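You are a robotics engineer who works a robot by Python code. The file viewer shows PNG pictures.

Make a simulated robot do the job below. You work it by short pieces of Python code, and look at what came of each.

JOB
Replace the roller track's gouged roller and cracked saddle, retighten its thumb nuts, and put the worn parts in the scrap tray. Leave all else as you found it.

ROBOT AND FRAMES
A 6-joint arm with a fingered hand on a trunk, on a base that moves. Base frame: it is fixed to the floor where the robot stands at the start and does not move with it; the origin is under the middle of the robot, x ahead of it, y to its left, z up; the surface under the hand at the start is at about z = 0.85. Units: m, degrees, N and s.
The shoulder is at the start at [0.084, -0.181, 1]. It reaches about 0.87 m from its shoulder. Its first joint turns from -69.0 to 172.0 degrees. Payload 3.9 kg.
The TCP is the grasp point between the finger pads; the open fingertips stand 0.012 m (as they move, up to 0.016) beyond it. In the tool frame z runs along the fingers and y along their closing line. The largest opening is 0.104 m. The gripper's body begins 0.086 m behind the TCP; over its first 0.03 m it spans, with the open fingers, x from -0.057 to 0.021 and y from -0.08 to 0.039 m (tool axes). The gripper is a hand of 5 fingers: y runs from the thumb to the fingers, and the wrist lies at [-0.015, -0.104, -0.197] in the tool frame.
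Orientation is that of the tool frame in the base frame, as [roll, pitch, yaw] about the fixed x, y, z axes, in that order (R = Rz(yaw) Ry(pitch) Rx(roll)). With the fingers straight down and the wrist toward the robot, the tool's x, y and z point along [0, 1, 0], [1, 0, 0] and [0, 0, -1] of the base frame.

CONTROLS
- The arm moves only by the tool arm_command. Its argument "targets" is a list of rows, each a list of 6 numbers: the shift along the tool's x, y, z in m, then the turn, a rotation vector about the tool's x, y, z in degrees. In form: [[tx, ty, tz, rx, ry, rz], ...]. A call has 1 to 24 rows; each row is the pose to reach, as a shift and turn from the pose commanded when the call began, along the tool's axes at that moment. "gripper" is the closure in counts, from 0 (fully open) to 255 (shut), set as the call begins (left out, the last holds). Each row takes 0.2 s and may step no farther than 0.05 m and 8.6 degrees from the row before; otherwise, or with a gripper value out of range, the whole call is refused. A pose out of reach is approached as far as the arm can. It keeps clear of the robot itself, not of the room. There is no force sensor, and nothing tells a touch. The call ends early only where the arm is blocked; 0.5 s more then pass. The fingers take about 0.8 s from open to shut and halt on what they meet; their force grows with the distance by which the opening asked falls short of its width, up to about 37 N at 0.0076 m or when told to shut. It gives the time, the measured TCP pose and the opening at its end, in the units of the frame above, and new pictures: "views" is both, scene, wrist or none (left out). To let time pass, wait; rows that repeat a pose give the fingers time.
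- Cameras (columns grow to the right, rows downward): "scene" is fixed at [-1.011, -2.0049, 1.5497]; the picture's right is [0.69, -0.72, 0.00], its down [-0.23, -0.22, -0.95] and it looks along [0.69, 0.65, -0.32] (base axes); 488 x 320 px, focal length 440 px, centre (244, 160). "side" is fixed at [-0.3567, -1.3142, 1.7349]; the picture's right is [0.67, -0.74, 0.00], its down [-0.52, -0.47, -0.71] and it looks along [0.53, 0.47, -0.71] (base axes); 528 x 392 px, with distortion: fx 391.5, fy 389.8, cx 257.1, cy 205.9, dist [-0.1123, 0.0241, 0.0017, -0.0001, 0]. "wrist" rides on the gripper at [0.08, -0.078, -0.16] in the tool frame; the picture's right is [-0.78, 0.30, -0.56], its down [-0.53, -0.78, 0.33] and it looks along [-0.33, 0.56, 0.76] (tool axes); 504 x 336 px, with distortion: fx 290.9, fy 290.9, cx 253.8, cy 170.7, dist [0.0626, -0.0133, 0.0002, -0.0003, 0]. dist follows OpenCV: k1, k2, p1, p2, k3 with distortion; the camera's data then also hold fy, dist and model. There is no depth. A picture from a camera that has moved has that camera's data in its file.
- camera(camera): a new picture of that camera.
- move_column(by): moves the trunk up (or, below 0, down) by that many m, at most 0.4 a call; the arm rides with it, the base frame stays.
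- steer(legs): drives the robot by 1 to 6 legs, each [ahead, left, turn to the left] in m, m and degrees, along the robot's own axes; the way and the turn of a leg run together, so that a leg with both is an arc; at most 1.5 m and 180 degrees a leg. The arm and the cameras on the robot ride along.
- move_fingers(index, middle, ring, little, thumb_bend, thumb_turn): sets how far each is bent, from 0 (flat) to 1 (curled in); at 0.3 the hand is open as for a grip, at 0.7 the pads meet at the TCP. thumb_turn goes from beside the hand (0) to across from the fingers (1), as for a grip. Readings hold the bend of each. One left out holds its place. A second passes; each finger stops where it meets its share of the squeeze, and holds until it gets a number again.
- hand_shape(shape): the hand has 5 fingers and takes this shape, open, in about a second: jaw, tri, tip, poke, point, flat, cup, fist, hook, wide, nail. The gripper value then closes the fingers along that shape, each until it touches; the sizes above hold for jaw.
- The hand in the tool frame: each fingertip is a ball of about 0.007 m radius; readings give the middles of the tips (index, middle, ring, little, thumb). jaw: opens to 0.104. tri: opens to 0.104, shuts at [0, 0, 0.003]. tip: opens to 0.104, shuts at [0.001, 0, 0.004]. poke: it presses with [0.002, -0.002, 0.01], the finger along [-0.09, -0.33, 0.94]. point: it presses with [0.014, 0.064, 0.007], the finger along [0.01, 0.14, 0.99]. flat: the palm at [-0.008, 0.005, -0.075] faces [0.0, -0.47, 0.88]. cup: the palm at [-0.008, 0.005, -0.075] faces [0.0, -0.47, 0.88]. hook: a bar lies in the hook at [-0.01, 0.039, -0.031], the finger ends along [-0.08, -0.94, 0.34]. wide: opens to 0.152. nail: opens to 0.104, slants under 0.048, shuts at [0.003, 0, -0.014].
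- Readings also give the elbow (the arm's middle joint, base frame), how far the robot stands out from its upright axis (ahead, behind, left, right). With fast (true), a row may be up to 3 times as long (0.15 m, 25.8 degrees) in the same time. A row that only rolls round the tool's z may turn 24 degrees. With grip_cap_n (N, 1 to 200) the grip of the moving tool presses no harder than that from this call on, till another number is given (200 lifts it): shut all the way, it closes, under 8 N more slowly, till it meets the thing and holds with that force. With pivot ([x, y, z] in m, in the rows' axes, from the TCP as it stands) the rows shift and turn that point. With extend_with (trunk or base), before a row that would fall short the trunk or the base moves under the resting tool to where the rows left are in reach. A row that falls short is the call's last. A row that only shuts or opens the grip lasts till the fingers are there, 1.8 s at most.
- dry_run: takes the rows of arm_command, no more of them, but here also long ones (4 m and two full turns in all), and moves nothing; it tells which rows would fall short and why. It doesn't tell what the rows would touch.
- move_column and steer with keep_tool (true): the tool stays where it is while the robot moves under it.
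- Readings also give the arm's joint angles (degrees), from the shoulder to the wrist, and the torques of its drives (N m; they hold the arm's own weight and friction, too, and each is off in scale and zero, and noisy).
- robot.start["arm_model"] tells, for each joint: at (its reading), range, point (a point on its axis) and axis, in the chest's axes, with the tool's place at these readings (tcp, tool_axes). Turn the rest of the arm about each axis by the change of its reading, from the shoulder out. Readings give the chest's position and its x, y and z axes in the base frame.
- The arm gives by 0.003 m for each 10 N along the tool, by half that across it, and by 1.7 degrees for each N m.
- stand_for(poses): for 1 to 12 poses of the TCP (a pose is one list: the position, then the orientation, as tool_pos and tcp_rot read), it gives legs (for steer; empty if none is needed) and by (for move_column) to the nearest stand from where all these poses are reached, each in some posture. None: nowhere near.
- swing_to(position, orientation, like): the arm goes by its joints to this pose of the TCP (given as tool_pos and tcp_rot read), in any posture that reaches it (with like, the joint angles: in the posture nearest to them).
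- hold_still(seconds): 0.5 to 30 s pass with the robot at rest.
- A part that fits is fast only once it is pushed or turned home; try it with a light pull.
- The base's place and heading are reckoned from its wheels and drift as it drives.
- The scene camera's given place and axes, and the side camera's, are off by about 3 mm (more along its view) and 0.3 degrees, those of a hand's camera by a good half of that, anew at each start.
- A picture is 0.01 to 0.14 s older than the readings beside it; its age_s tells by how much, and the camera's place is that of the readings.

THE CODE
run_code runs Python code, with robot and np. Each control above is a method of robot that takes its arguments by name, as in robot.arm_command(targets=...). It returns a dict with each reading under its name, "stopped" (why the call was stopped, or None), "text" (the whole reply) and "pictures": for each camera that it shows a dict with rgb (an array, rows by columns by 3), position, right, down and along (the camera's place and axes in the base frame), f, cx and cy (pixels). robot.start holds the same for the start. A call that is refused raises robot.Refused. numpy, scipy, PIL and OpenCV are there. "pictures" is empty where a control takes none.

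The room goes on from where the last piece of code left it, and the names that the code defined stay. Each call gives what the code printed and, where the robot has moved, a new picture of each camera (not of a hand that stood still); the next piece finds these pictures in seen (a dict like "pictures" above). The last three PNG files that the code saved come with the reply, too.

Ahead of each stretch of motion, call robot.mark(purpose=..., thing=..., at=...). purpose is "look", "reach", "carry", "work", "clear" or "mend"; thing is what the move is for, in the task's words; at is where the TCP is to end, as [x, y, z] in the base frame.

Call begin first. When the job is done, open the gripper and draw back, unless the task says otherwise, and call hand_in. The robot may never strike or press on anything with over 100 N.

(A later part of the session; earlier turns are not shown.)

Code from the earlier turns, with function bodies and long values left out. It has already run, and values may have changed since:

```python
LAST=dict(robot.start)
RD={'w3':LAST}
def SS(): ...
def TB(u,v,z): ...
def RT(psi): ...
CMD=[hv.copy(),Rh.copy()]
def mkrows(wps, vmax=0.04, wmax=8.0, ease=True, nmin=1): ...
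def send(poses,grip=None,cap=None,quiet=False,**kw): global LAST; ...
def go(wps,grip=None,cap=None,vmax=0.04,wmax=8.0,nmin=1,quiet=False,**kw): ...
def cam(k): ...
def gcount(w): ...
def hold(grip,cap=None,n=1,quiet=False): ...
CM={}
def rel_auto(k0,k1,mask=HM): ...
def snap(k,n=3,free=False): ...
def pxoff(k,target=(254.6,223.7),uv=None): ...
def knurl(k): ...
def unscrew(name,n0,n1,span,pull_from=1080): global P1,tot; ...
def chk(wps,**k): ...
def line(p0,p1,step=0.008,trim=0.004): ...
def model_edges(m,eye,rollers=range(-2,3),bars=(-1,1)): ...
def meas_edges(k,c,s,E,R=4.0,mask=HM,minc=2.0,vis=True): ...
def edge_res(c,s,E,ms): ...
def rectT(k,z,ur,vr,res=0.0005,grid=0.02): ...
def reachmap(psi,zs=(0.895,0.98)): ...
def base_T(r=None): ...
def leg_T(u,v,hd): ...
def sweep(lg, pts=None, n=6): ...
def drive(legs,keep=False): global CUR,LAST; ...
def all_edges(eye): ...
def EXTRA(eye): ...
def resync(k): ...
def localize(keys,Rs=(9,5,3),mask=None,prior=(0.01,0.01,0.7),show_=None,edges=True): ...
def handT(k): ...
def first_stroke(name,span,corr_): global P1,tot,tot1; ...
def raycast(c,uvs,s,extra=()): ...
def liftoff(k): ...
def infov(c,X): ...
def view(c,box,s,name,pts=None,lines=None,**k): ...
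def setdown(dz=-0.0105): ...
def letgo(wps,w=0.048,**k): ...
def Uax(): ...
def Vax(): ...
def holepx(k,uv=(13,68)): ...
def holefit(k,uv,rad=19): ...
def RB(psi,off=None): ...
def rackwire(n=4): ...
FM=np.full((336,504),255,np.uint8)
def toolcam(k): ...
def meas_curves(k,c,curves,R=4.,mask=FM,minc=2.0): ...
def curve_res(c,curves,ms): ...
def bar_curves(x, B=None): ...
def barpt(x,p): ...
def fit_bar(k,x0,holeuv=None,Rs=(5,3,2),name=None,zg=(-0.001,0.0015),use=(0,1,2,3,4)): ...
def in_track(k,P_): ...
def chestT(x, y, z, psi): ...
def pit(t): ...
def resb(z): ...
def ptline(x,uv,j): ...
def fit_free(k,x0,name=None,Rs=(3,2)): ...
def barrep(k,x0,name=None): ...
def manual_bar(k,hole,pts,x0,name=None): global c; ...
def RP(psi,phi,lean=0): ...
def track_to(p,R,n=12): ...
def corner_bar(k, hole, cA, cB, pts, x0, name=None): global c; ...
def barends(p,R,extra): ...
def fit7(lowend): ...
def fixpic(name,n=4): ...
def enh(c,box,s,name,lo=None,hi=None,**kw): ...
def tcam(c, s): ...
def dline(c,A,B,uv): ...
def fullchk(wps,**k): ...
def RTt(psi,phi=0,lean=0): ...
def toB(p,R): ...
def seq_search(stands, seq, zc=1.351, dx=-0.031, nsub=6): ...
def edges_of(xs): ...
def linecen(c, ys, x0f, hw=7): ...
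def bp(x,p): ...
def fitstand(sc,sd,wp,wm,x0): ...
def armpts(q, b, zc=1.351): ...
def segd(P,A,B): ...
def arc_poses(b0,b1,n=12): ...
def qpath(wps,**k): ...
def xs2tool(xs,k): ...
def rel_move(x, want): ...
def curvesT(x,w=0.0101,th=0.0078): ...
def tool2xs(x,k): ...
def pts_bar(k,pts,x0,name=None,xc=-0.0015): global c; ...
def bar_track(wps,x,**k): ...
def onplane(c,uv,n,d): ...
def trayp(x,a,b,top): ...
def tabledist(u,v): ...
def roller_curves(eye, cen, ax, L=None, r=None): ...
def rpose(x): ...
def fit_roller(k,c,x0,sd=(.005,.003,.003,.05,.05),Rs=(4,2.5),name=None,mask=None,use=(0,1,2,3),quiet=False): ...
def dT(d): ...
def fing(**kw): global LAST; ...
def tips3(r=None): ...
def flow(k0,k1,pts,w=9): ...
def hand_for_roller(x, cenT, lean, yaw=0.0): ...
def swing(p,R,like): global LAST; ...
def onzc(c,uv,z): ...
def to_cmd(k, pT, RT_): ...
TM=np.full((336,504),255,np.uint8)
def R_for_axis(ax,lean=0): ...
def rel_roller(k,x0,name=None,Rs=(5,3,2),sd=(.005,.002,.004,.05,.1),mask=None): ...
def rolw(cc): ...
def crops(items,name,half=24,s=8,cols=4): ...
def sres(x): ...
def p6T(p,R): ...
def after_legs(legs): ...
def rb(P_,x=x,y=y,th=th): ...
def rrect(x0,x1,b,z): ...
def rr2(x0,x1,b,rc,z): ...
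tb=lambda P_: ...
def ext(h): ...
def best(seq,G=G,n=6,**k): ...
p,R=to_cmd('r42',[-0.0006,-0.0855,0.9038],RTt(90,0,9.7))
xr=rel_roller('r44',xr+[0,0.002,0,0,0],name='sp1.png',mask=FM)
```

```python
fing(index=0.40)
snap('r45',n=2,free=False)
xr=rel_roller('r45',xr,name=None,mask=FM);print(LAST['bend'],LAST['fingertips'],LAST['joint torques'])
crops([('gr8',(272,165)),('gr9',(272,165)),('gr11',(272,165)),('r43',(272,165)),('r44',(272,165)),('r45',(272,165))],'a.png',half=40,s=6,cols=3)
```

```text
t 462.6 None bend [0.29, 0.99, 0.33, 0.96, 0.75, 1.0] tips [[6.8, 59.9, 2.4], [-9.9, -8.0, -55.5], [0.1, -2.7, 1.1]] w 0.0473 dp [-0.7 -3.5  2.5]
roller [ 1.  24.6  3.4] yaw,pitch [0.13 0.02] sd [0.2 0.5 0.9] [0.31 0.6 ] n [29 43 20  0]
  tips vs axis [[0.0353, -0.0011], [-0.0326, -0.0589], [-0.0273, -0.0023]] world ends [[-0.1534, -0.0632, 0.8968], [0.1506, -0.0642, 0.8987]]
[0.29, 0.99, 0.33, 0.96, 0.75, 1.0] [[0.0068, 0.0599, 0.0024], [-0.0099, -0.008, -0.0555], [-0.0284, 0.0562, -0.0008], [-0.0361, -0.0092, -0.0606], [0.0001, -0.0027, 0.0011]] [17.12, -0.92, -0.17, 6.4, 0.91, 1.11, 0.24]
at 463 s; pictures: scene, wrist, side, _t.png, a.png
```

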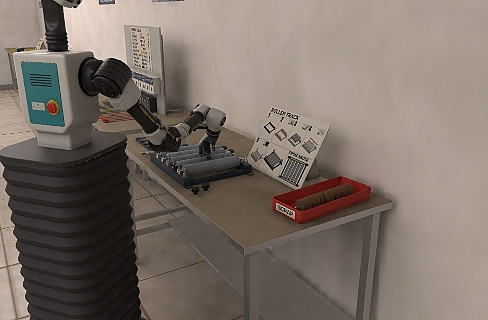

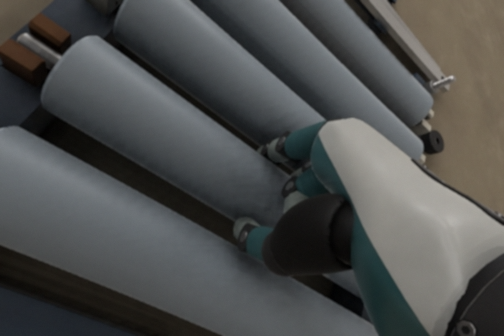

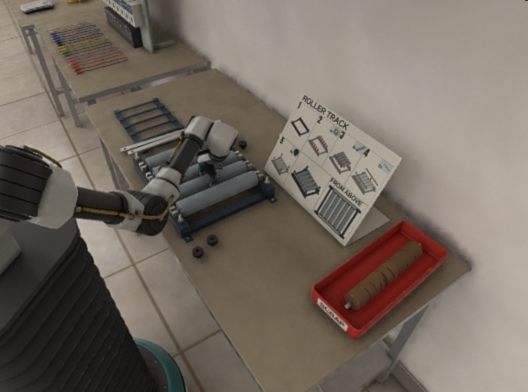

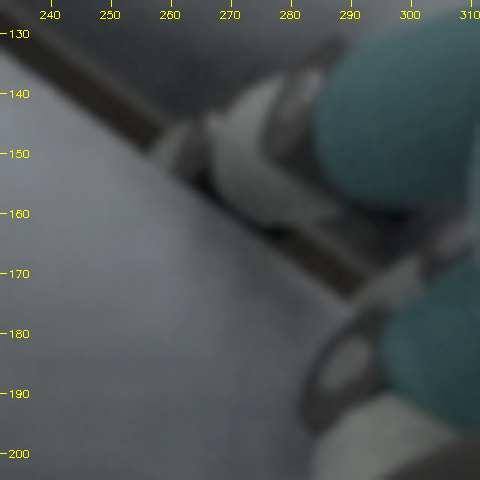

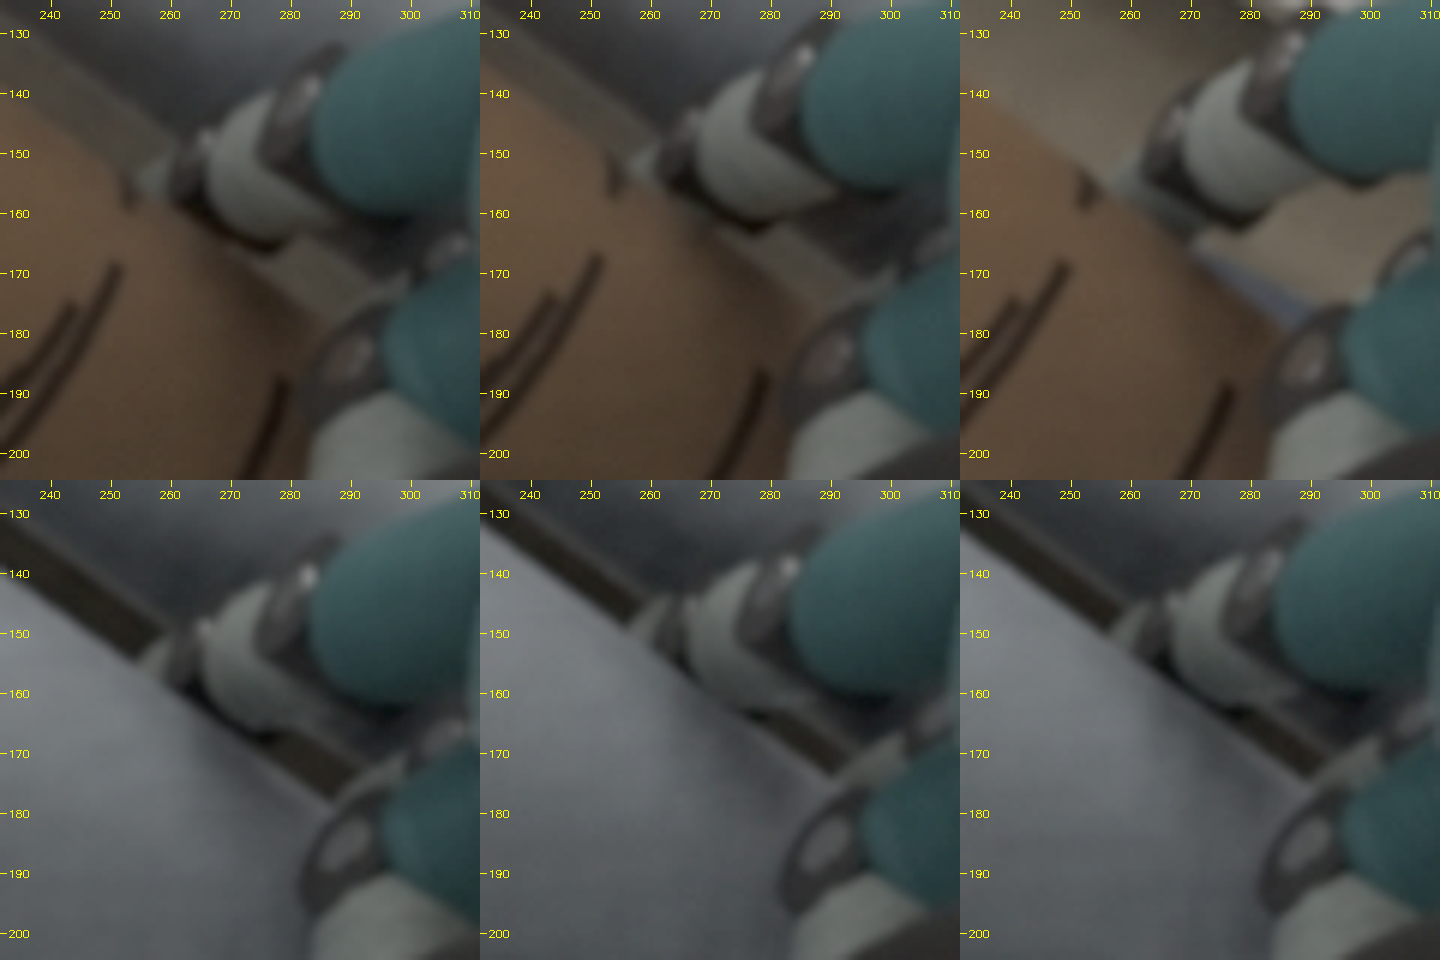

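```python
fing(thumb_bend=0.715)
snap('r46',n=2,free=False)
xr=rel_roller('r46',xr,name=None,mask=FM);print(LAST['bend'],LAST['fingertips'],LAST['joint torques'])
crops([('gr8',(272,165)),('gr9',(272,165)),('gr11',(272,165)),('r43',(272,165)),('r45',(272,165)),('r46',(272,165)),('gr9',(250,235)),('r45',(250,235)),('r46',(250,235))],'a.png',half=40,s=5,cols=3)
for k in ['gr7','gr8','gr9','gr10','gr11']: print(k,RD[k]['joint torques'],np.round((np.array(RD[k]['tool_pos'])-CM[k][0])*1e3,1))
```

```text
t 464.0 None bend [0.31, 0.99, 0.35, 0.96, 0.67, 1.0] tips [[6.9, 57.2, 2.4], [-9.9, -8.0, -55.5], [-2.0, -10.4, 2.2]] w 0.0529 dp [-0.1  0.6  2.6]
roller [ 1.1 21.7 -1.8] yaw,pitch [3.12 3.74] sd [0.3 0.6 1.1] [0.42 0.73] n [29 25  5  0]
  tips vs axis [[0.0351, 0.0037], [-0.0288, -0.0526], [-0.0318, 0.0043]] world ends [[-0.1524, -0.055, 0.8915], [0.1502, -0.0707, 0.9155]]
[0.31, 0.99, 0.35, 0.96, 0.67, 1.0] [[0.0069, 0.0572, 0.0024], [-0.0099, -0.008, -0.0555], [-0.0259, 0.0535, -0.0012], [-0.0361, -0.0092, -0.0606], [-0.002, -0.0104, 0.0022]] [16.08, 1.74, -0.1, 6.32, 0.1, 0.65, -0.05]
gr7 [8.15, 13.48, -0.14, 3.03, -0.33, 0.26, 0.02] [3.3 0.8 0.1]
gr8 [7.1, 13.57, -0.09, 3.17, -0.36, 0.38, -0.03] [ 2.8 -0.  -0. ]
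gr9 [7.08, 12.53, -0.13, 3.18, -0.44, 0.32, 0.14] [3.  0.1 0.5]
gr10 [8.94, 14.38, 0.02, 3.32, -0.15, 0.29, 0.08] [ 3.1  2.2 -0.6]
gr11 [9.18, 11.93, 0.0, -0.07, -0.52, 0.64, 0.03] [ 2.2  2.2 -3.8]
at 464 s; pictures: scene, wrist, side, _t.png, a.png
```

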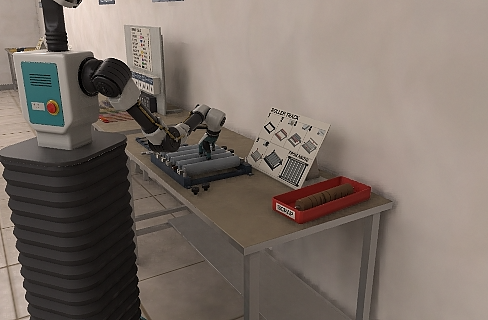

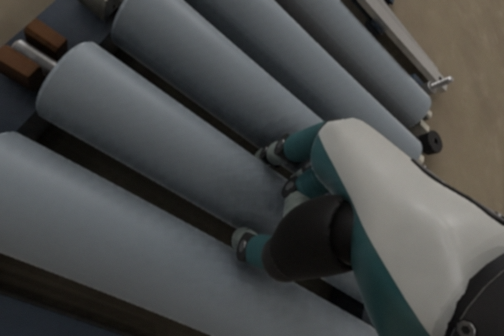

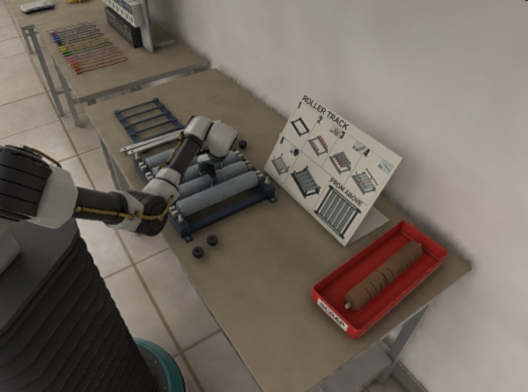

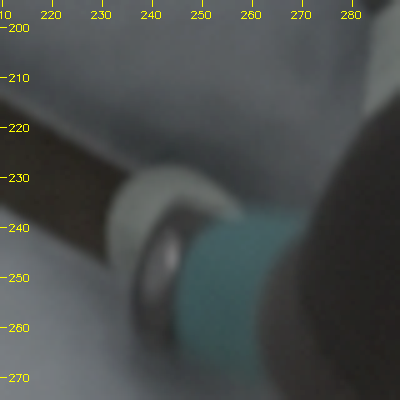

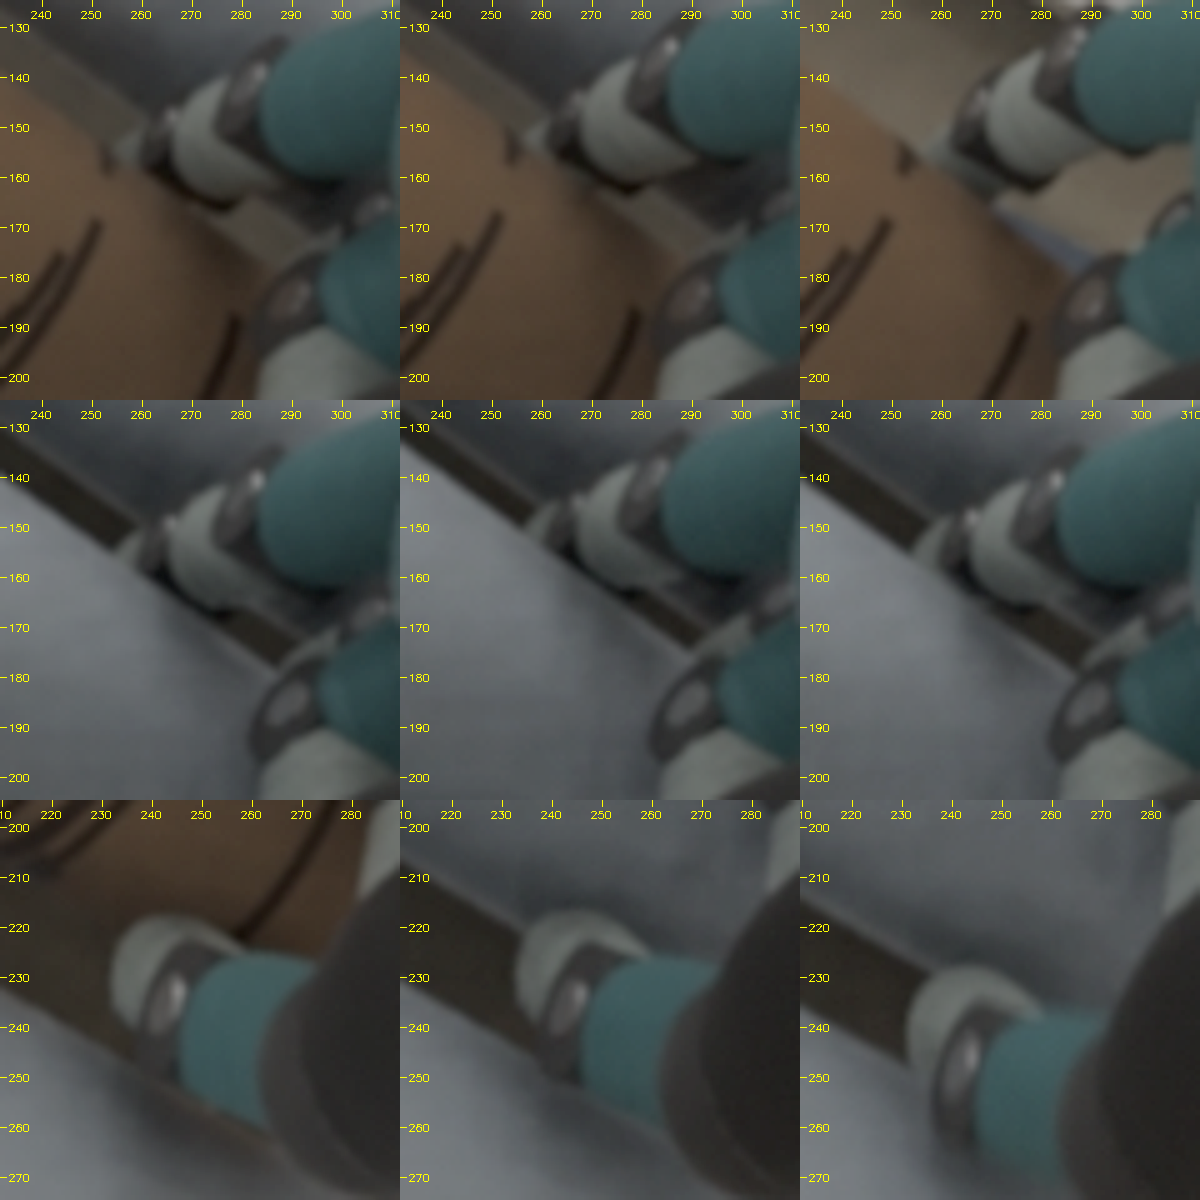

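```python
send([(CMD[0]+dT([0,-0.0005,0.0005]),CMD[1].copy())],cap=11)
fing(index=0.40,ring=0.365,thumb_bend=0.76)
snap('r47',n=2,free=False)
xr=rel_roller('r47',np.array([0.001,0.023,0.0035,0,0]),name=None,mask=FM);print(LAST['bend'],LAST['fingertips'],LAST['joint torques'])
crops([('gr9',(272,165)),('r46',(272,165)),('r47',(272,165)),('gr9',(250,235)),('r46',(250,235)),('r47',(250,235))],'a.png',half=40,s=6,cols=3)
```

```text
t 465.2 stop None dp mm [-0.3 -0.4  1. ] dr [ 0.2  0.1 -0.2] w 0.0515 at [-0.0006 -0.0847  0.9048]
t 466.3 None bend [0.35, 0.99, 0.36, 0.96, 0.76, 1.0] tips [[5.9, 52.4, 3.1], [-9.9, -8.0, -55.5], [0.3, -6.1, 4.0]] w 0.0452 dp [-0.8  0.6  0.3]
roller [ 1.7 21.2  4. ] yaw,pitch [ 0.25 -0.04] sd [0.2 0.4 0.9] [0.29 0.59] n [29 45 19  0]
  tips vs axis [[0.0312, -0.0009], [-0.0291, -0.0595], [-0.0273, -0.0]] world ends [[-0.1538, -0.0629, 0.8969], [0.1501, -0.065, 0.8985]]
[0.35, 0.99, 0.36, 0.96, 0.76, 1.0] [[0.0059, 0.0524, 0.0031], [-0.0099, -0.008, -0.0555], [-0.0277, 0.0518, -0.0002], [-0.0361, -0.0092, -0.0606], [0.0003, -0.0061, 0.004]] [16.32, 1.8, -0.27, 6.04, -0.28, 0.39, 0.07]
at 466 s; pictures: scene, wrist, side, _t.png, a.png
```

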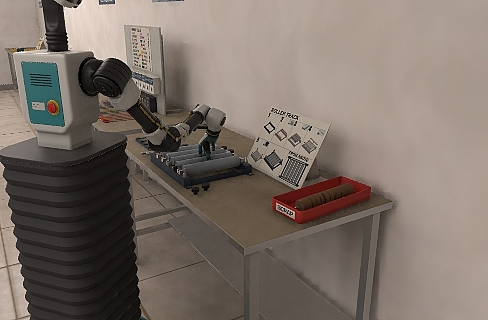

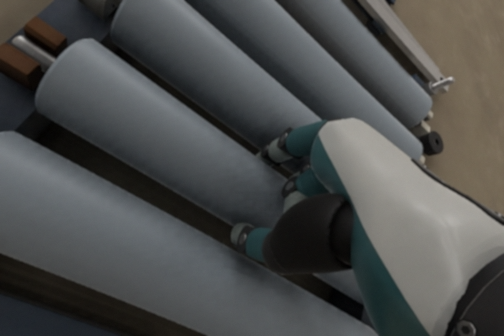

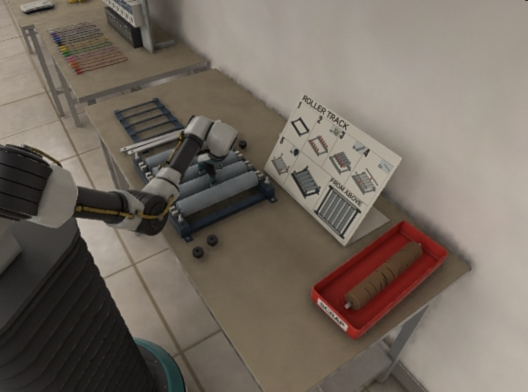

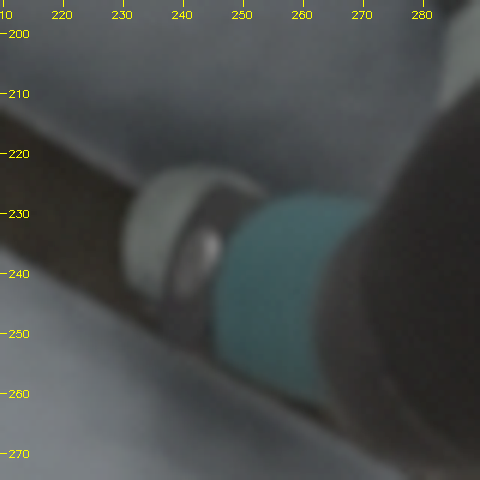

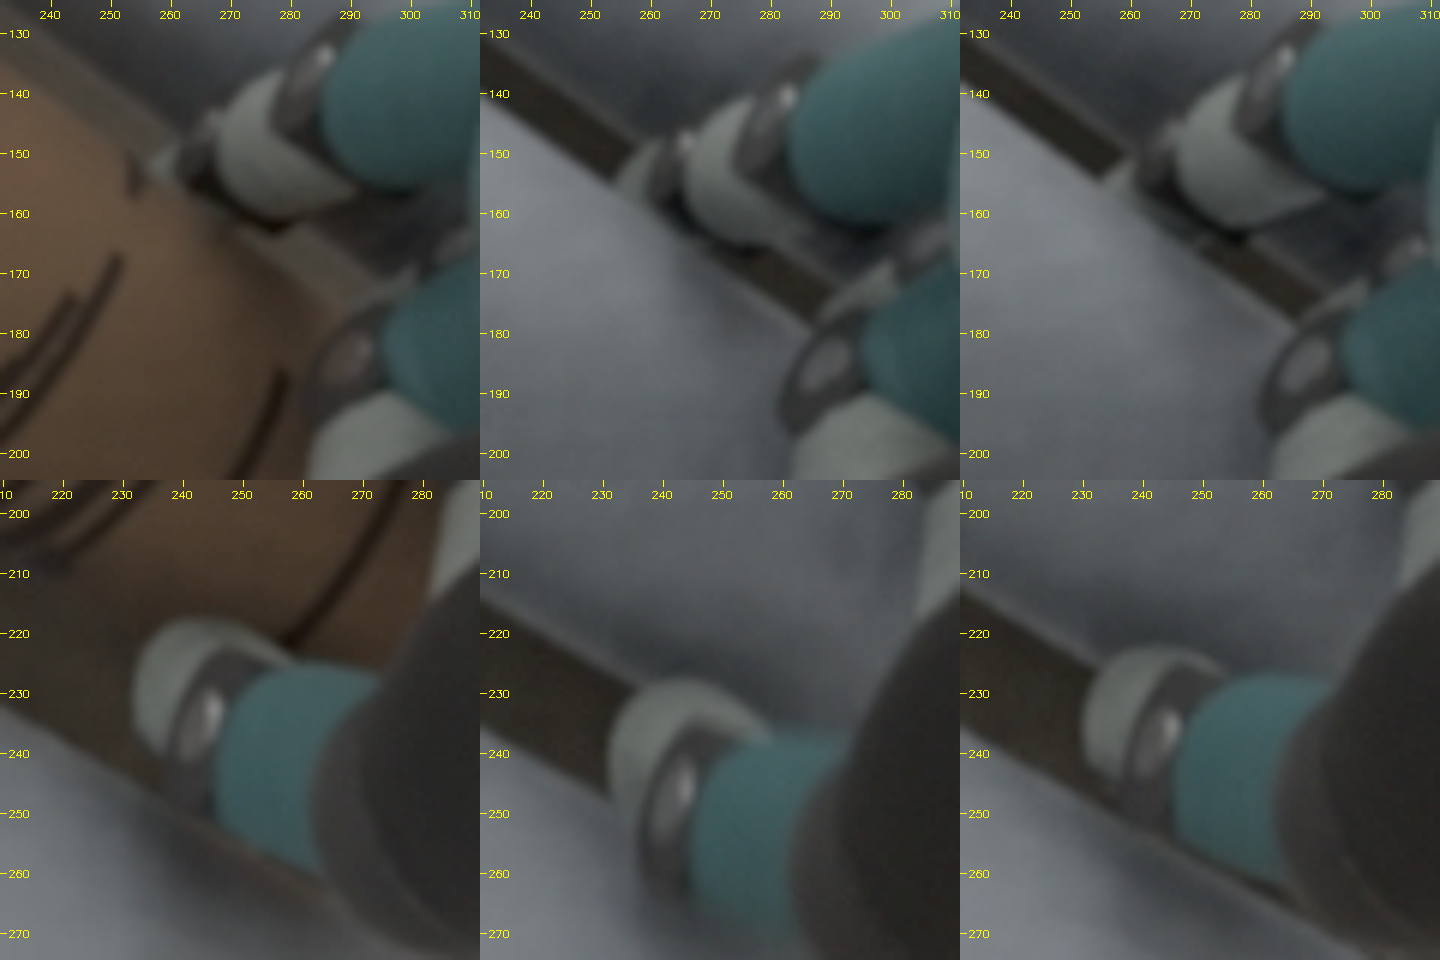

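```python
robot.mark(purpose='carry',thing='roller over the cracked saddle',at=[float(a) for a in TB(0,0.011,0.942)])
p0=CMD[0].copy();R0=CMD[1].copy()
send([(p0+[0,0,d],R0) for d in (0.004,0.012,0.022)])
snap('r48',n=1,free=True)
xr1=rel_roller('r48',xr,mask=FM);print(LAST['bend'],LAST['grip_width'])
ok=LAST['grip_width']>0.042 and abs(xr1[2]-xr[2])<0.0035 and abs(xr1[3])<0.06 and abs(xr1[4])<0.05
if ok:
    xb=xr1.copy();xb[2]+=0.0025;xb[1]+=0.0013
    wps=[toB(*hand_for_roller(xb,w,9.7)) for w in ([0,-0.058,0.945],[0,-0.03,0.958],[0,0.015,0.957],[0,0.032,0.945])]
    go(wps,vmax=0.028)
    snap('r49',n=1,free=True);xr1=rel_roller('r49',xr1,name='sp1.png',mask=FM,Rs=(7,4,2));print(LAST['bend'],LAST['grip_width'])
else: rel_roller('r48',xr,name='sp1.png',mask=FM)
```

```text
t 467.4 stop None dp mm [-0.5 -0.2  2.1] dr [ 0.2  0.1 -0.1] w 0.03 at [-0.0008 -0.0845  0.9279]
roller [-1.3 19.4 -2.8] yaw,pitch [-0.54  1.13] sd [0.3 0.7 1.3] [0.49 0.96] n [23 23  6  0]
  tips vs axis [[0.0269, 0.0075], [-0.0275, -0.0525], [-0.0175, 0.0026]] world ends [[-0.1508, -0.0665, 0.9235], [0.1531, -0.0639, 0.9306]]
[0.39, 0.99, 0.36, 0.96, 0.77, 1.0] 0.03
roller [-1.3 19.4 -2.8] yaw,pitch [-0.54  1.13] sd [0.3 0.7 1.3] [0.49 0.96] n [23 23  6  0]
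  tips vs axis [[0.0269, 0.0075], [-0.0275, -0.0525], [-0.0175, 0.0026]] world ends [[-0.1508, -0.0665, 0.9235], [0.1531, -0.0639, 0.9306]]
at 467 s; pictures: scene, wrist, side, sp1.png
```

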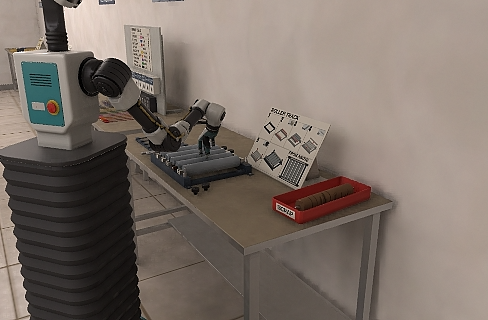

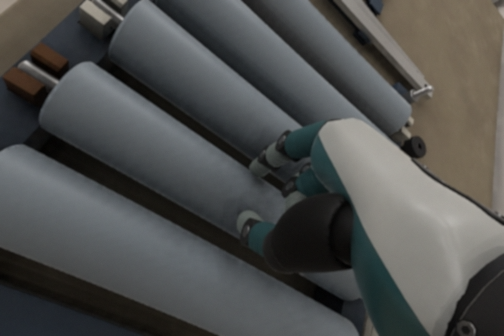

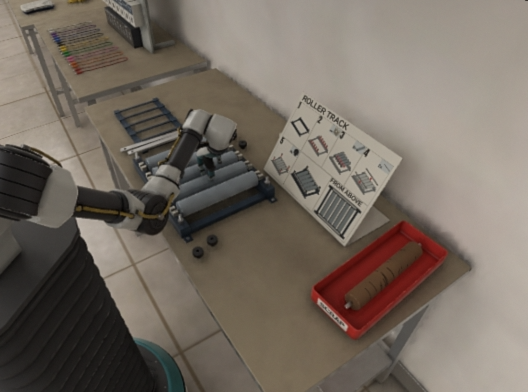

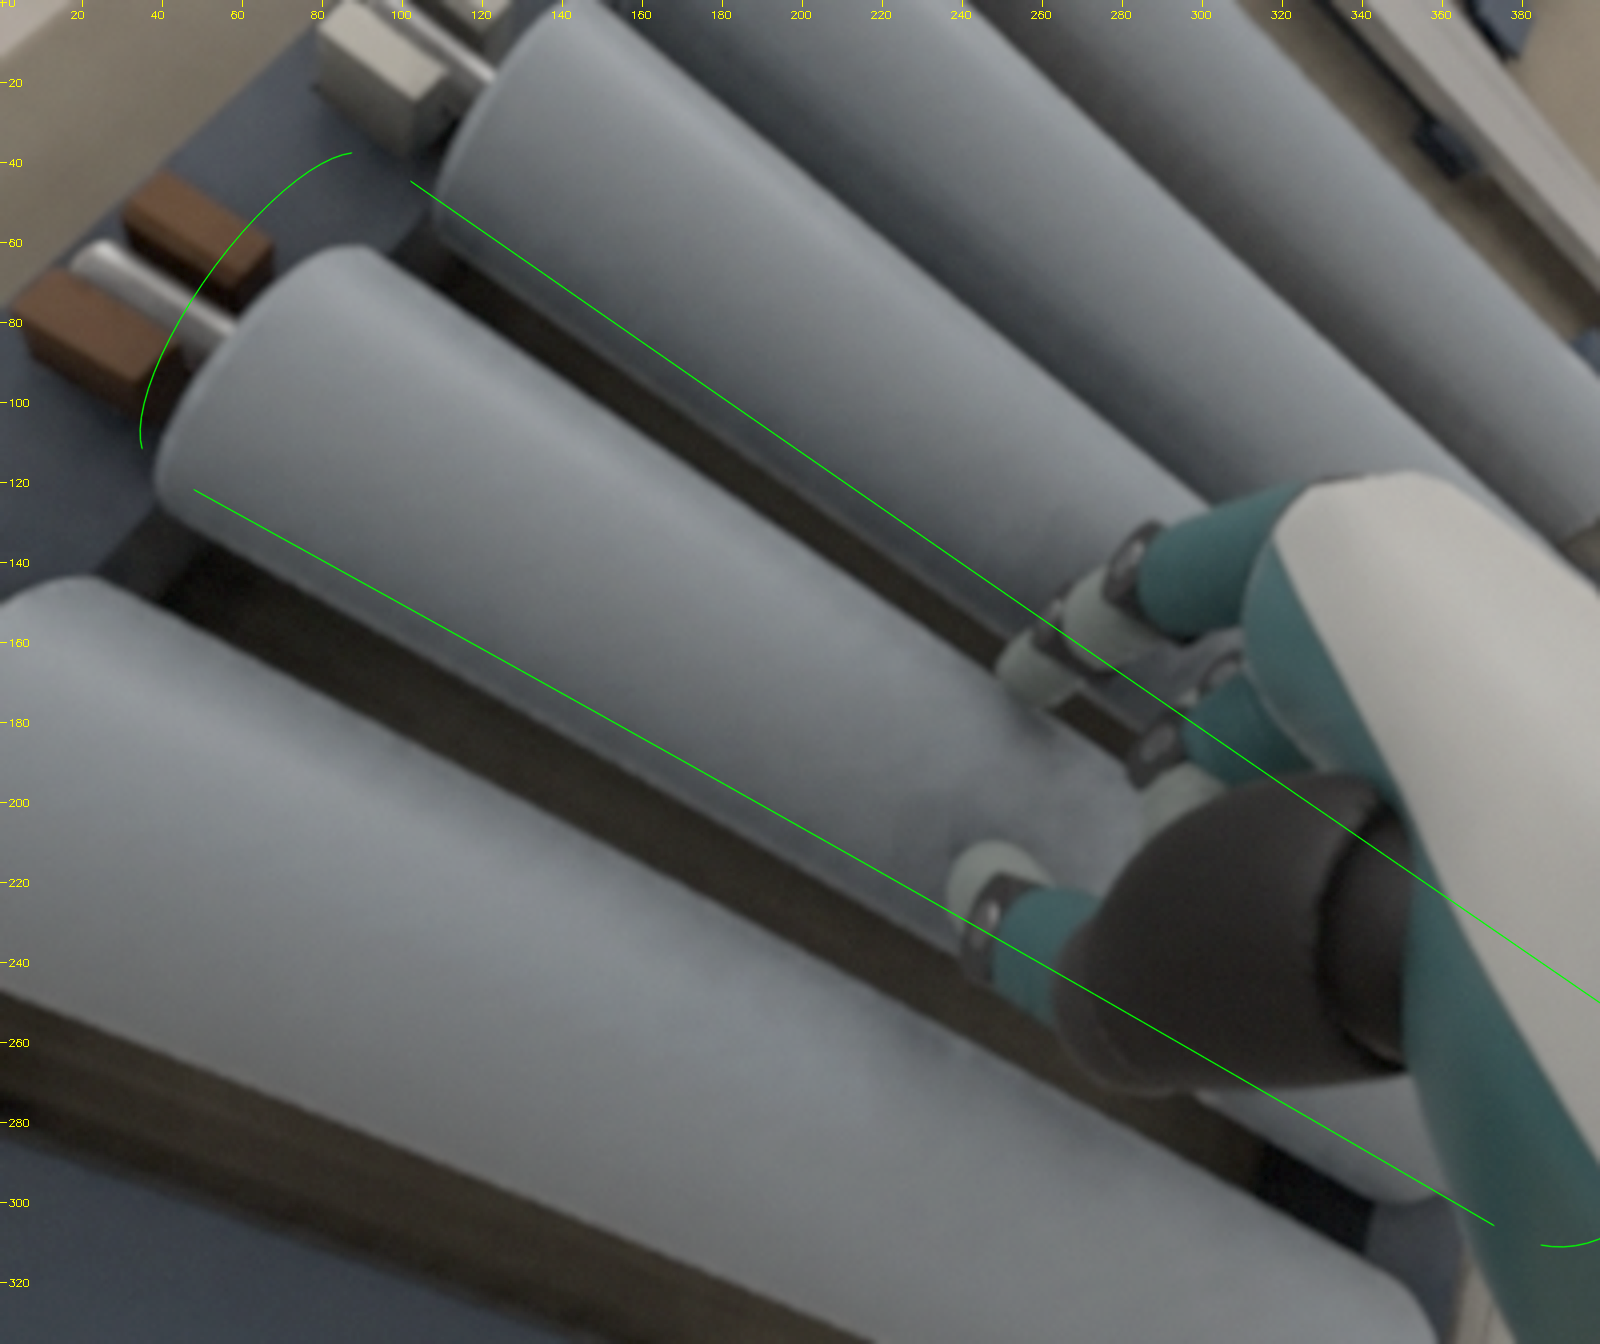

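```python
LN=-20
Rg=RTt(90,0,LN);zt=Rg[:,2]
def roll_hand(cenT,lean,off=(0,0,-0.001),yaw=0):
    R=RTt(90+yaw,0,lean);return np.array(cenT)-R@np.array(off),R
pg,_=roll_hand([-0.0005,-0.128,0.8945],LN)
pH,RH=toB(pg-zt*0.042,Rg)
wps=[(TB(0,-0.10,0.955),toB(np.zeros(3),RTt(90,0,3))[1]),(TB(0,-0.135,0.955),toB(np.zeros(3),RTt(90,0,-12))[1]),(pH,RH)]
later=[toB(pg,Rg),toB(*roll_hand([0,-0.128,0.96],-12)),toB(*roll_hand([0,0.032,0.96],0)),toB(*roll_hand([0,0.032,0.932],0)),toB(*roll_hand([0,-0.07,0.95],LN)),toB(*roll_hand([0,-0.064,0.8945],LN))]
print(chk(wps+later));Q=np.array(qpath(wps+later));print(Q.min(0).round(),Q.max(0).round())
robot.mark(purpose='mend',thing='end roller, to make room at the roller over the cracked saddle',at=[float(a) for a in TB(*pg)])
ps=mkrows(wps,vmax=0.025,wmax=6)
send(ps[:2]);send(ps[2:],grip=gcount(0.050),cap=16)
snap('r50',n=3,free=True);c=tcam(cam('r50'),SS())
for v in (-0.064,-0.128): x5=fit_roller('r50',c,np.r_[0,v,0.8945,0,0],sd=(.003,.003,.0001,.02,.0005),mask=TM,name='sp0.png' if v==-0.128 else None)
ph,Rh=handT('r50');print(ph,LAST['fingertips'],LAST['shape'])
```

```text
{'margin': 24.6, 'elbow': -0.111, 'err': 0.0, 'q': [27.0, 19.0, 68.0, 68.0, -68.0, -66.0]}
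[ 19.   2.   0.  54.  31. -90. -66.] [ 46.  31.   0.  86.  77. -68. -49.]
t 468.5 stop None dp mm [-0.2 -0.2  2.5] dr [-0.1  0.   0.1] w 0.0237 at [-0.0002 -0.0998  0.9567]
t 470.2 stop None dp mm [-0.4  0.1  1.6] dr [0.2 0.2 0. ] w 0.0508 at [-0.001  -0.142   0.9346]
roller [ -1.3 -62.4 894.5] yaw,pitch [ 0.47 -0.  ] sd [0.4 0.5 0.1] [0.31 0.03] n [17 34  0  6]
roller [  -1.2 -127.3  894.6] yaw,pitch [ 0.01 -0.  ] sd [0.1 0.1 0.1] [0.07 0.03] n [46 45 10 22]
[-0.0003 -0.1421  0.9343] [[0.0096, 0.0329, 0.0042], [-0.0086, 0.0314, 0.0038], [-0.025, -0.0071, -0.0554], [-0.0361, -0.0092, -0.0606], [0.0, -0.034, 0.0028]] tri
at 470 s; pictures: scene, wrist, side, sp0.png
```

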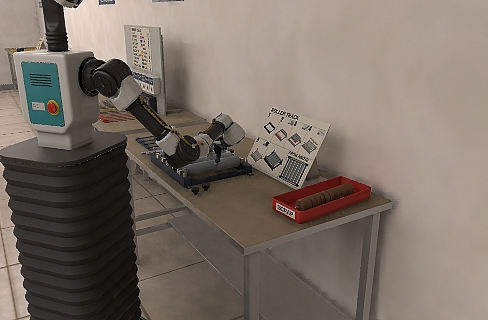

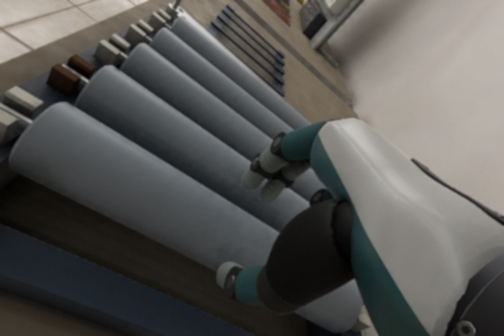

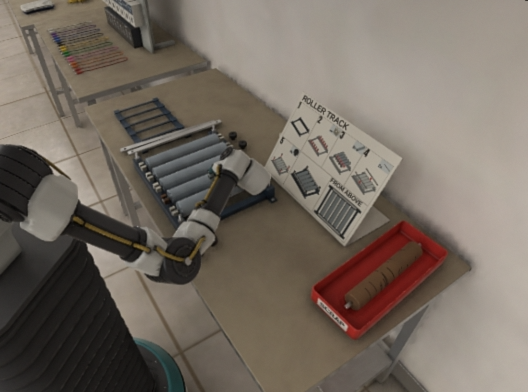

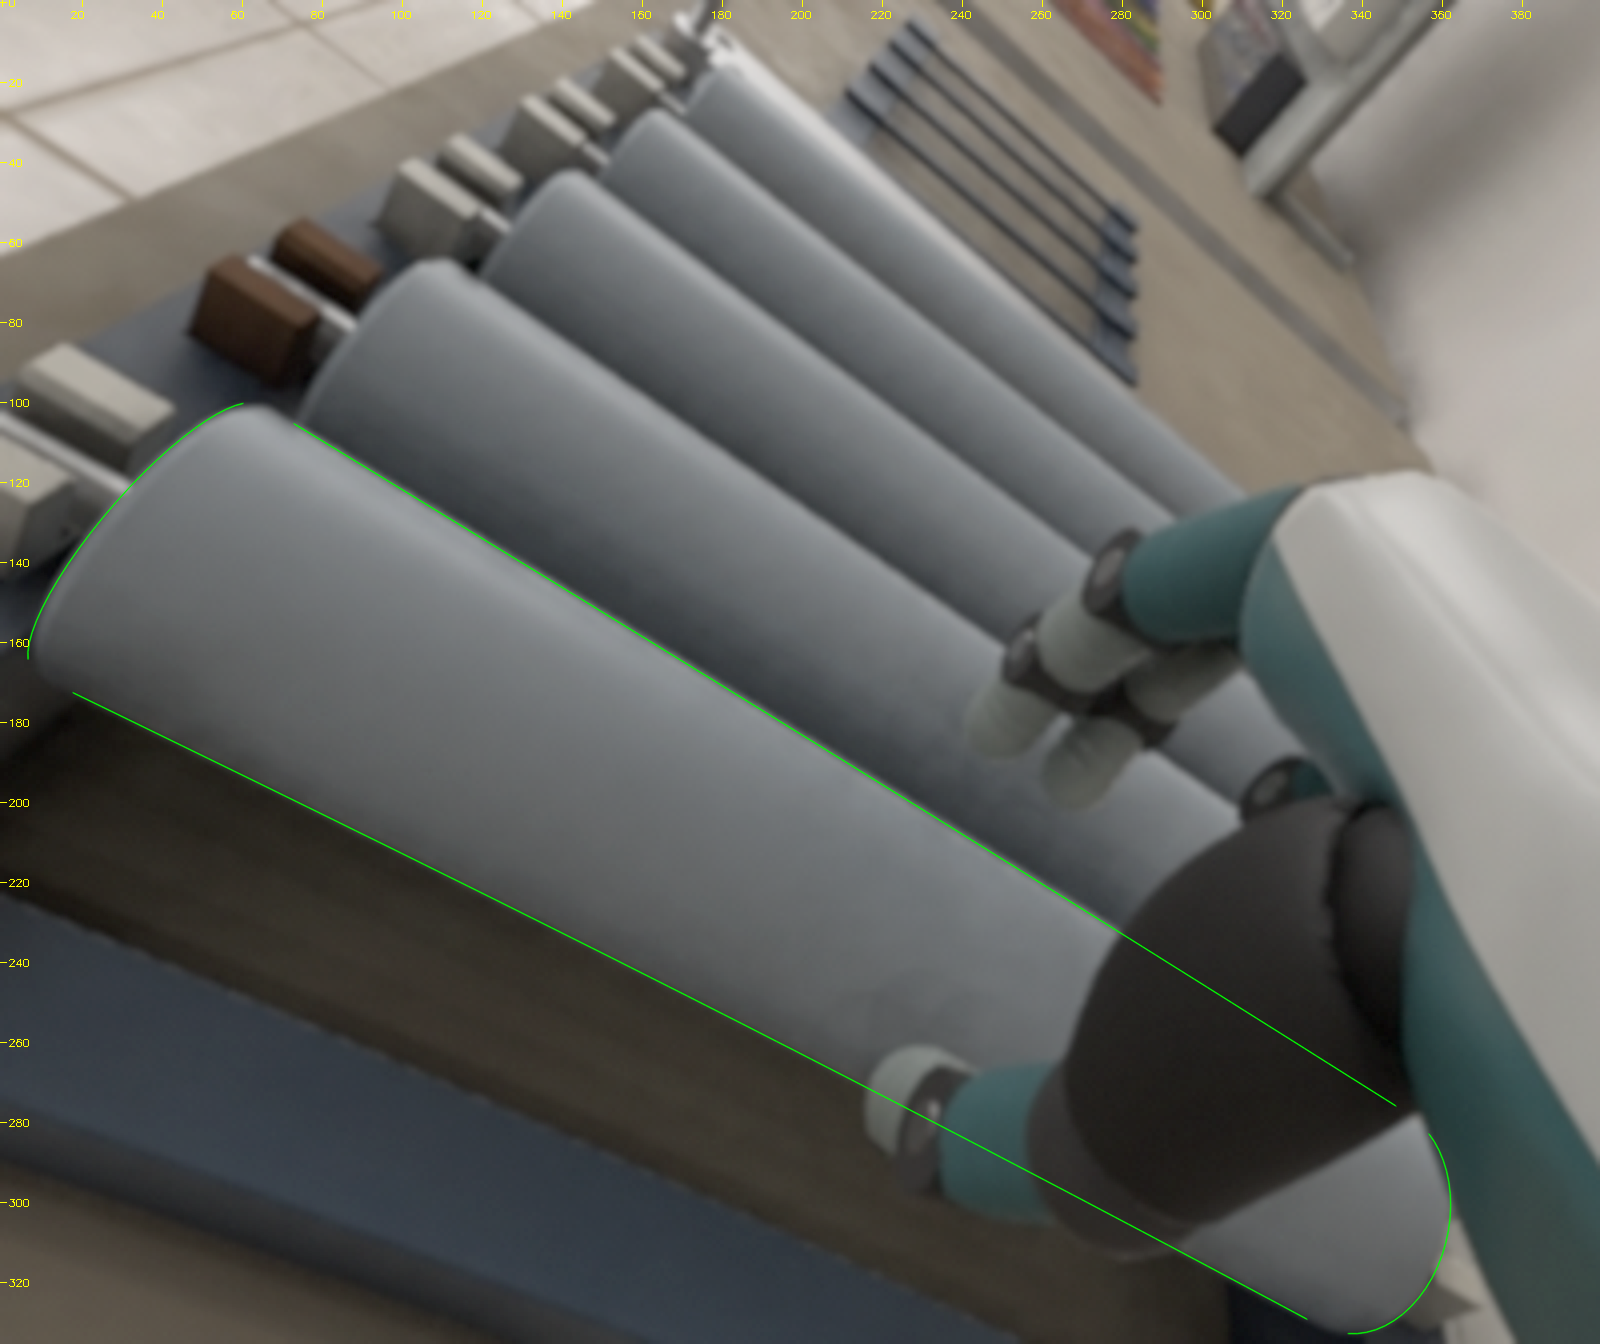

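```python
pg,_=roll_hand([-0.001,-0.1273,0.8945],LN,off=(0,-0.0003,-0.001))
p,R=to_cmd('r50',pg,Rg);zb=R[:,2]
send([(p-zb*d,R) for d in (0.034,0.020,0.009,0.003,0)])
snap('r51',n=2,free=False)
xr=rel_roller('r51',np.array([0,-0.001,-0.003,0,0]),name='sp1.png');print(LAST['fingertips'],LAST['joint torques'],RD['r50']['joint torques'])
```

```text
t 471.9 stop None dp mm [0.4 0.5 2.3] dr [0.4 0.2 0.1] w 0.0508 at [-0.0009 -0.126   0.8947]
roller [-0.8 -0.6 -2.6] yaw,pitch [0.26 0.91] sd [0.2 0.3 0.9] [0.21 0.57] n [27 47 20  0]
  tips vs axis [[0.0334, 0.0066], [0.032, 0.0065], [-0.0334, 0.0054]] world ends [[-0.1522, -0.1265, 0.8948], [0.1517, -0.1293, 0.8977]]
[[0.0096, 0.0329, 0.0042], [-0.0086, 0.0314, 0.0038], [-0.025, -0.0071, -0.0554], [-0.0361, -0.0092, -0.0606], [0.0, -0.034, 0.0028]] [12.08, 5.6, 0.04, 5.82, 0.23, 0.31, 0.05] [12.72, 7.5, -0.17, 5.8, 0.13, 0.39, 0.06]
at 472 s; pictures: scene, wrist, side, sp1.png
```

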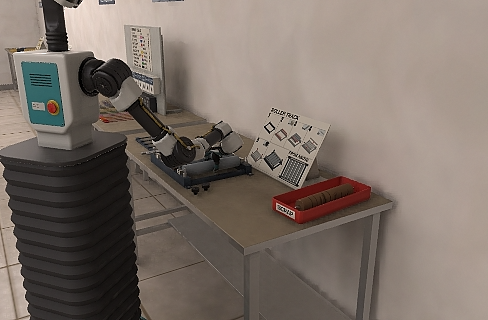

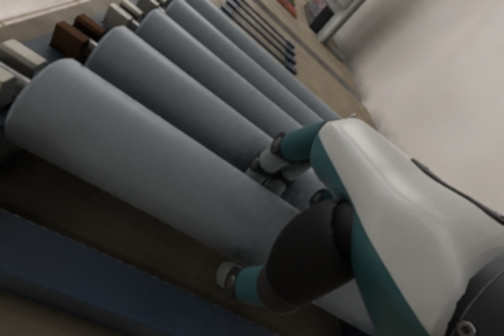

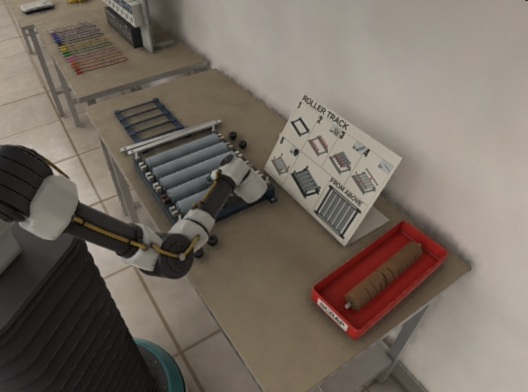

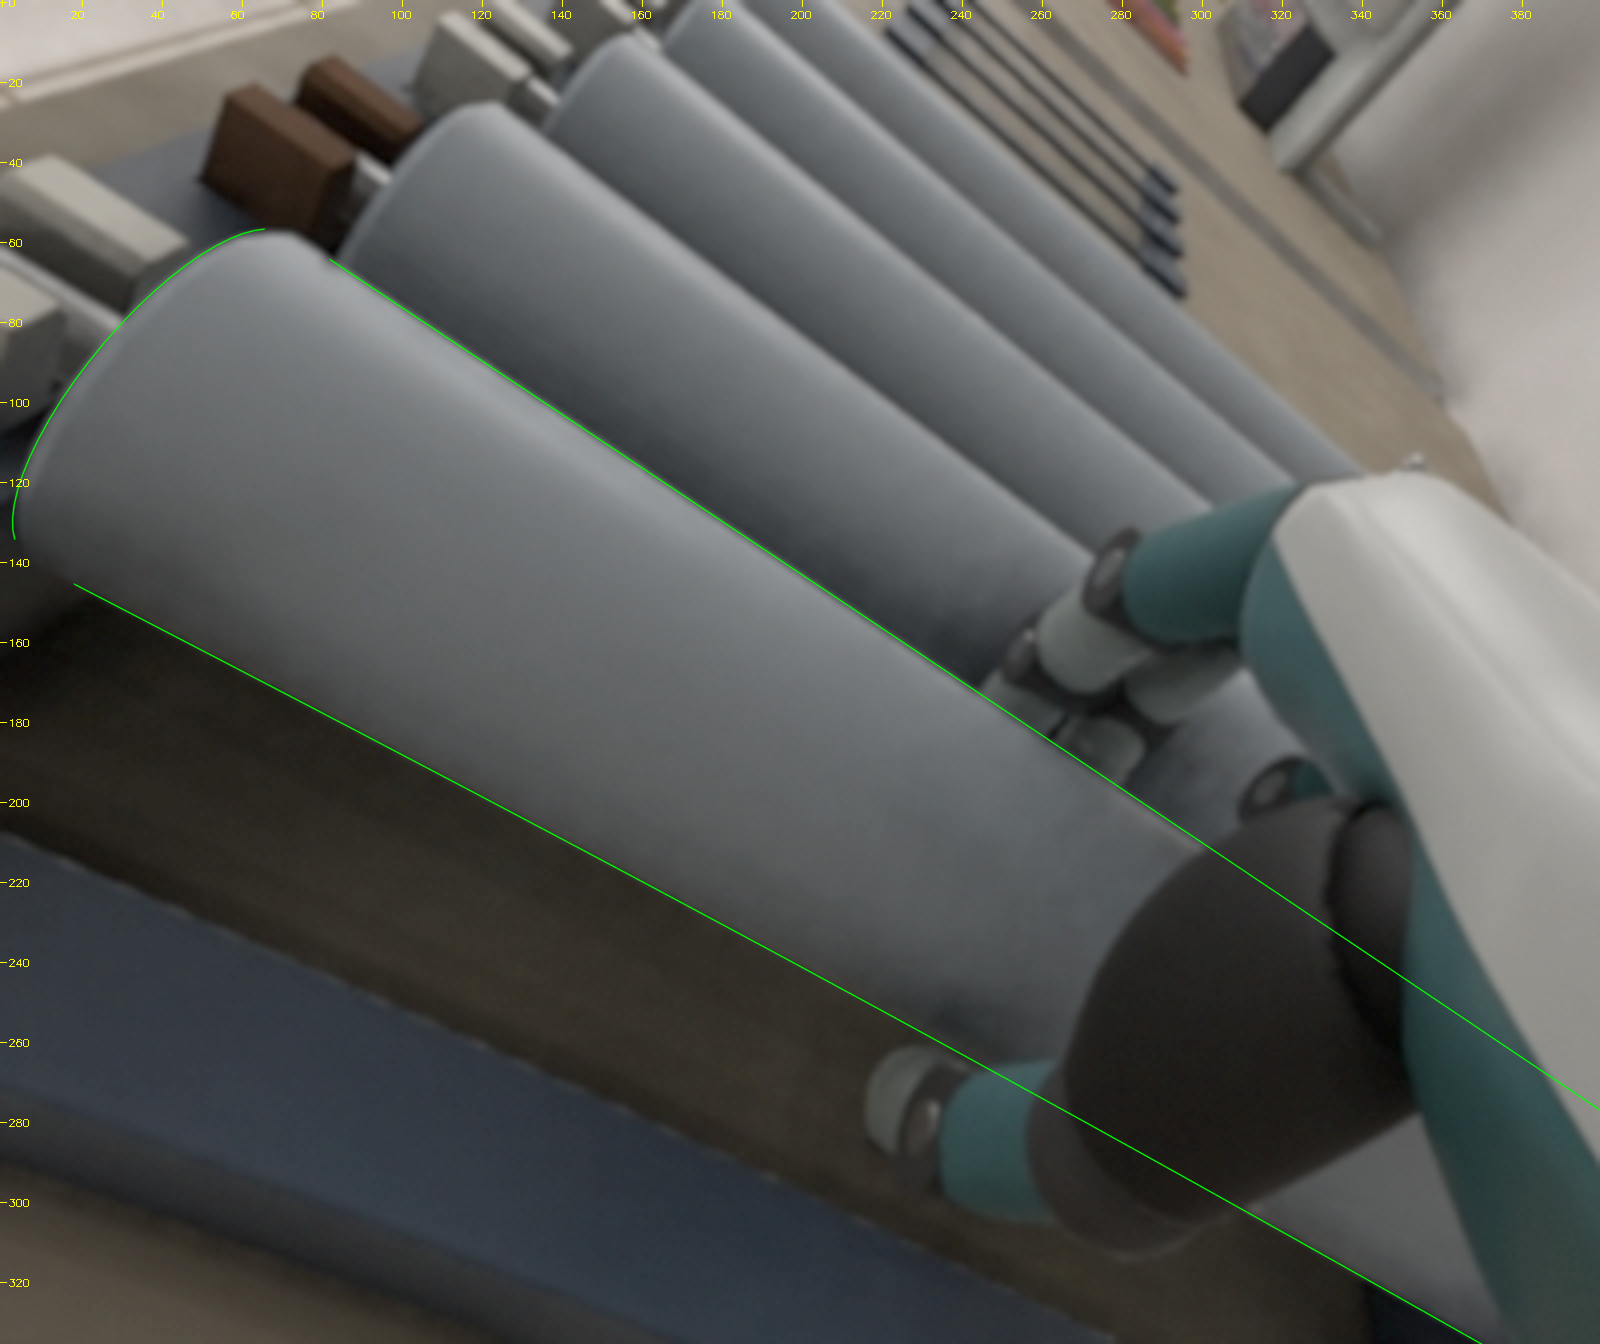

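```python
hold(255,cap=16,n=1)
assert 0.039<LAST['grip_width']<0.047
robot.mark(purpose='carry',thing='end roller, set aside on the other rollers',at=[float(a) for a in TB(0,0.032,0.932)])
p0=CMD[0].copy();R0=CMD[1].copy()
send([(p0+[0,0,d],R0) for d in (0.005,0.015,0.028)])
snap('r52',n=1,free=True);xr1=rel_roller('r52',xr)
ok=LAST['grip_width']>0.039 and abs(xr1[2]-xr[2])<0.0035 and abs(xr1[3])<0.05 and abs(xr1[4])<0.05
def debias(x): 
    x=x.copy();x[2]+=0.0018;x[1]+=0.0009;return x
if ok:
    xb=debias(xr1)
    wps=[toB(*hand_for_roller(xb,w,l)) for w,l in (([0,-0.122,0.95],-16),([0,-0.09,0.965],-11),([0,0.005,0.965],-2),([0,0.032,0.945],0))]
    go(wps,vmax=0.03,wmax=5)
    snap('r53',n=2,free=True);xr1=rel_roller('r53',xr1,name='sp1.png');print(LAST['grip_width'])
    c=tcam(cam('r53'),SS())
    for v in (0.0,0.128): fit_roller('r53',c,np.r_[0,v,0.8945,0,0],sd=(.003,.003,.0001,.02,.0005),mask=TM,use=(0,) if v==0 else (1,3))
else: rel_roller('r52',xr,name='sp1.png')
```

```text
t 473.1 stop None dp mm [-0.7  0.9 -0.1] dr [ 0.2  0.3 -0. ] w 0.0426 at [-0.0021 -0.1259  0.8923]
t 474.2 stop None dp mm [-0.8  0.4  0.5] dr [-0.1  0.1 -0. ] w 0.0417 at [-0.002  -0.1264  0.9209]
roller [-0.8 -1.4 -2.3] yaw,pitch [-0.12  0.44] sd [0.2 0.3 0.9] [0.21 0.57] n [27 44 17  0]
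  tips vs axis [[0.0297, 0.0064], [0.0291, 0.0059], [-0.0282, 0.0057]] world ends [[-0.1525, -0.1287, 0.9206], [0.1515, -0.129, 0.9238]]
t 476.4 stop None dp mm [-0.1 -1.  -0.9] dr [0.1 0.  0.1] w 0.0412 at [-0.0006  0.0315  0.9436]
roller [-1.3 -1.7 -3.4] yaw,pitch [-0.1  -0.02] sd [0.2 0.3 0.9] [0.22 0.58] n [27 40 15  0]
  tips vs axis [[0.03, 0.0076], [0.0303, 0.0075], [-0.0274, 0.0067]] world ends [[-0.1511, 0.0296, 0.9489], [0.1529, 0.0297, 0.9461]]
0.0412
roller [ -0.    0.8 894.5] yaw,pitch [0.07 0.  ] sd [3.  0.1 0.1] [0.09 0.03] n [42  0  0  0]
roller [ -1.2 128.1 894.5] yaw,pitch [0.09 0.  ] sd [0.1 0.4 0.1] [0.25 0.03] n [ 0 36  0 22]
at 476 s; pictures: scene, wrist, side, sp1.png
```

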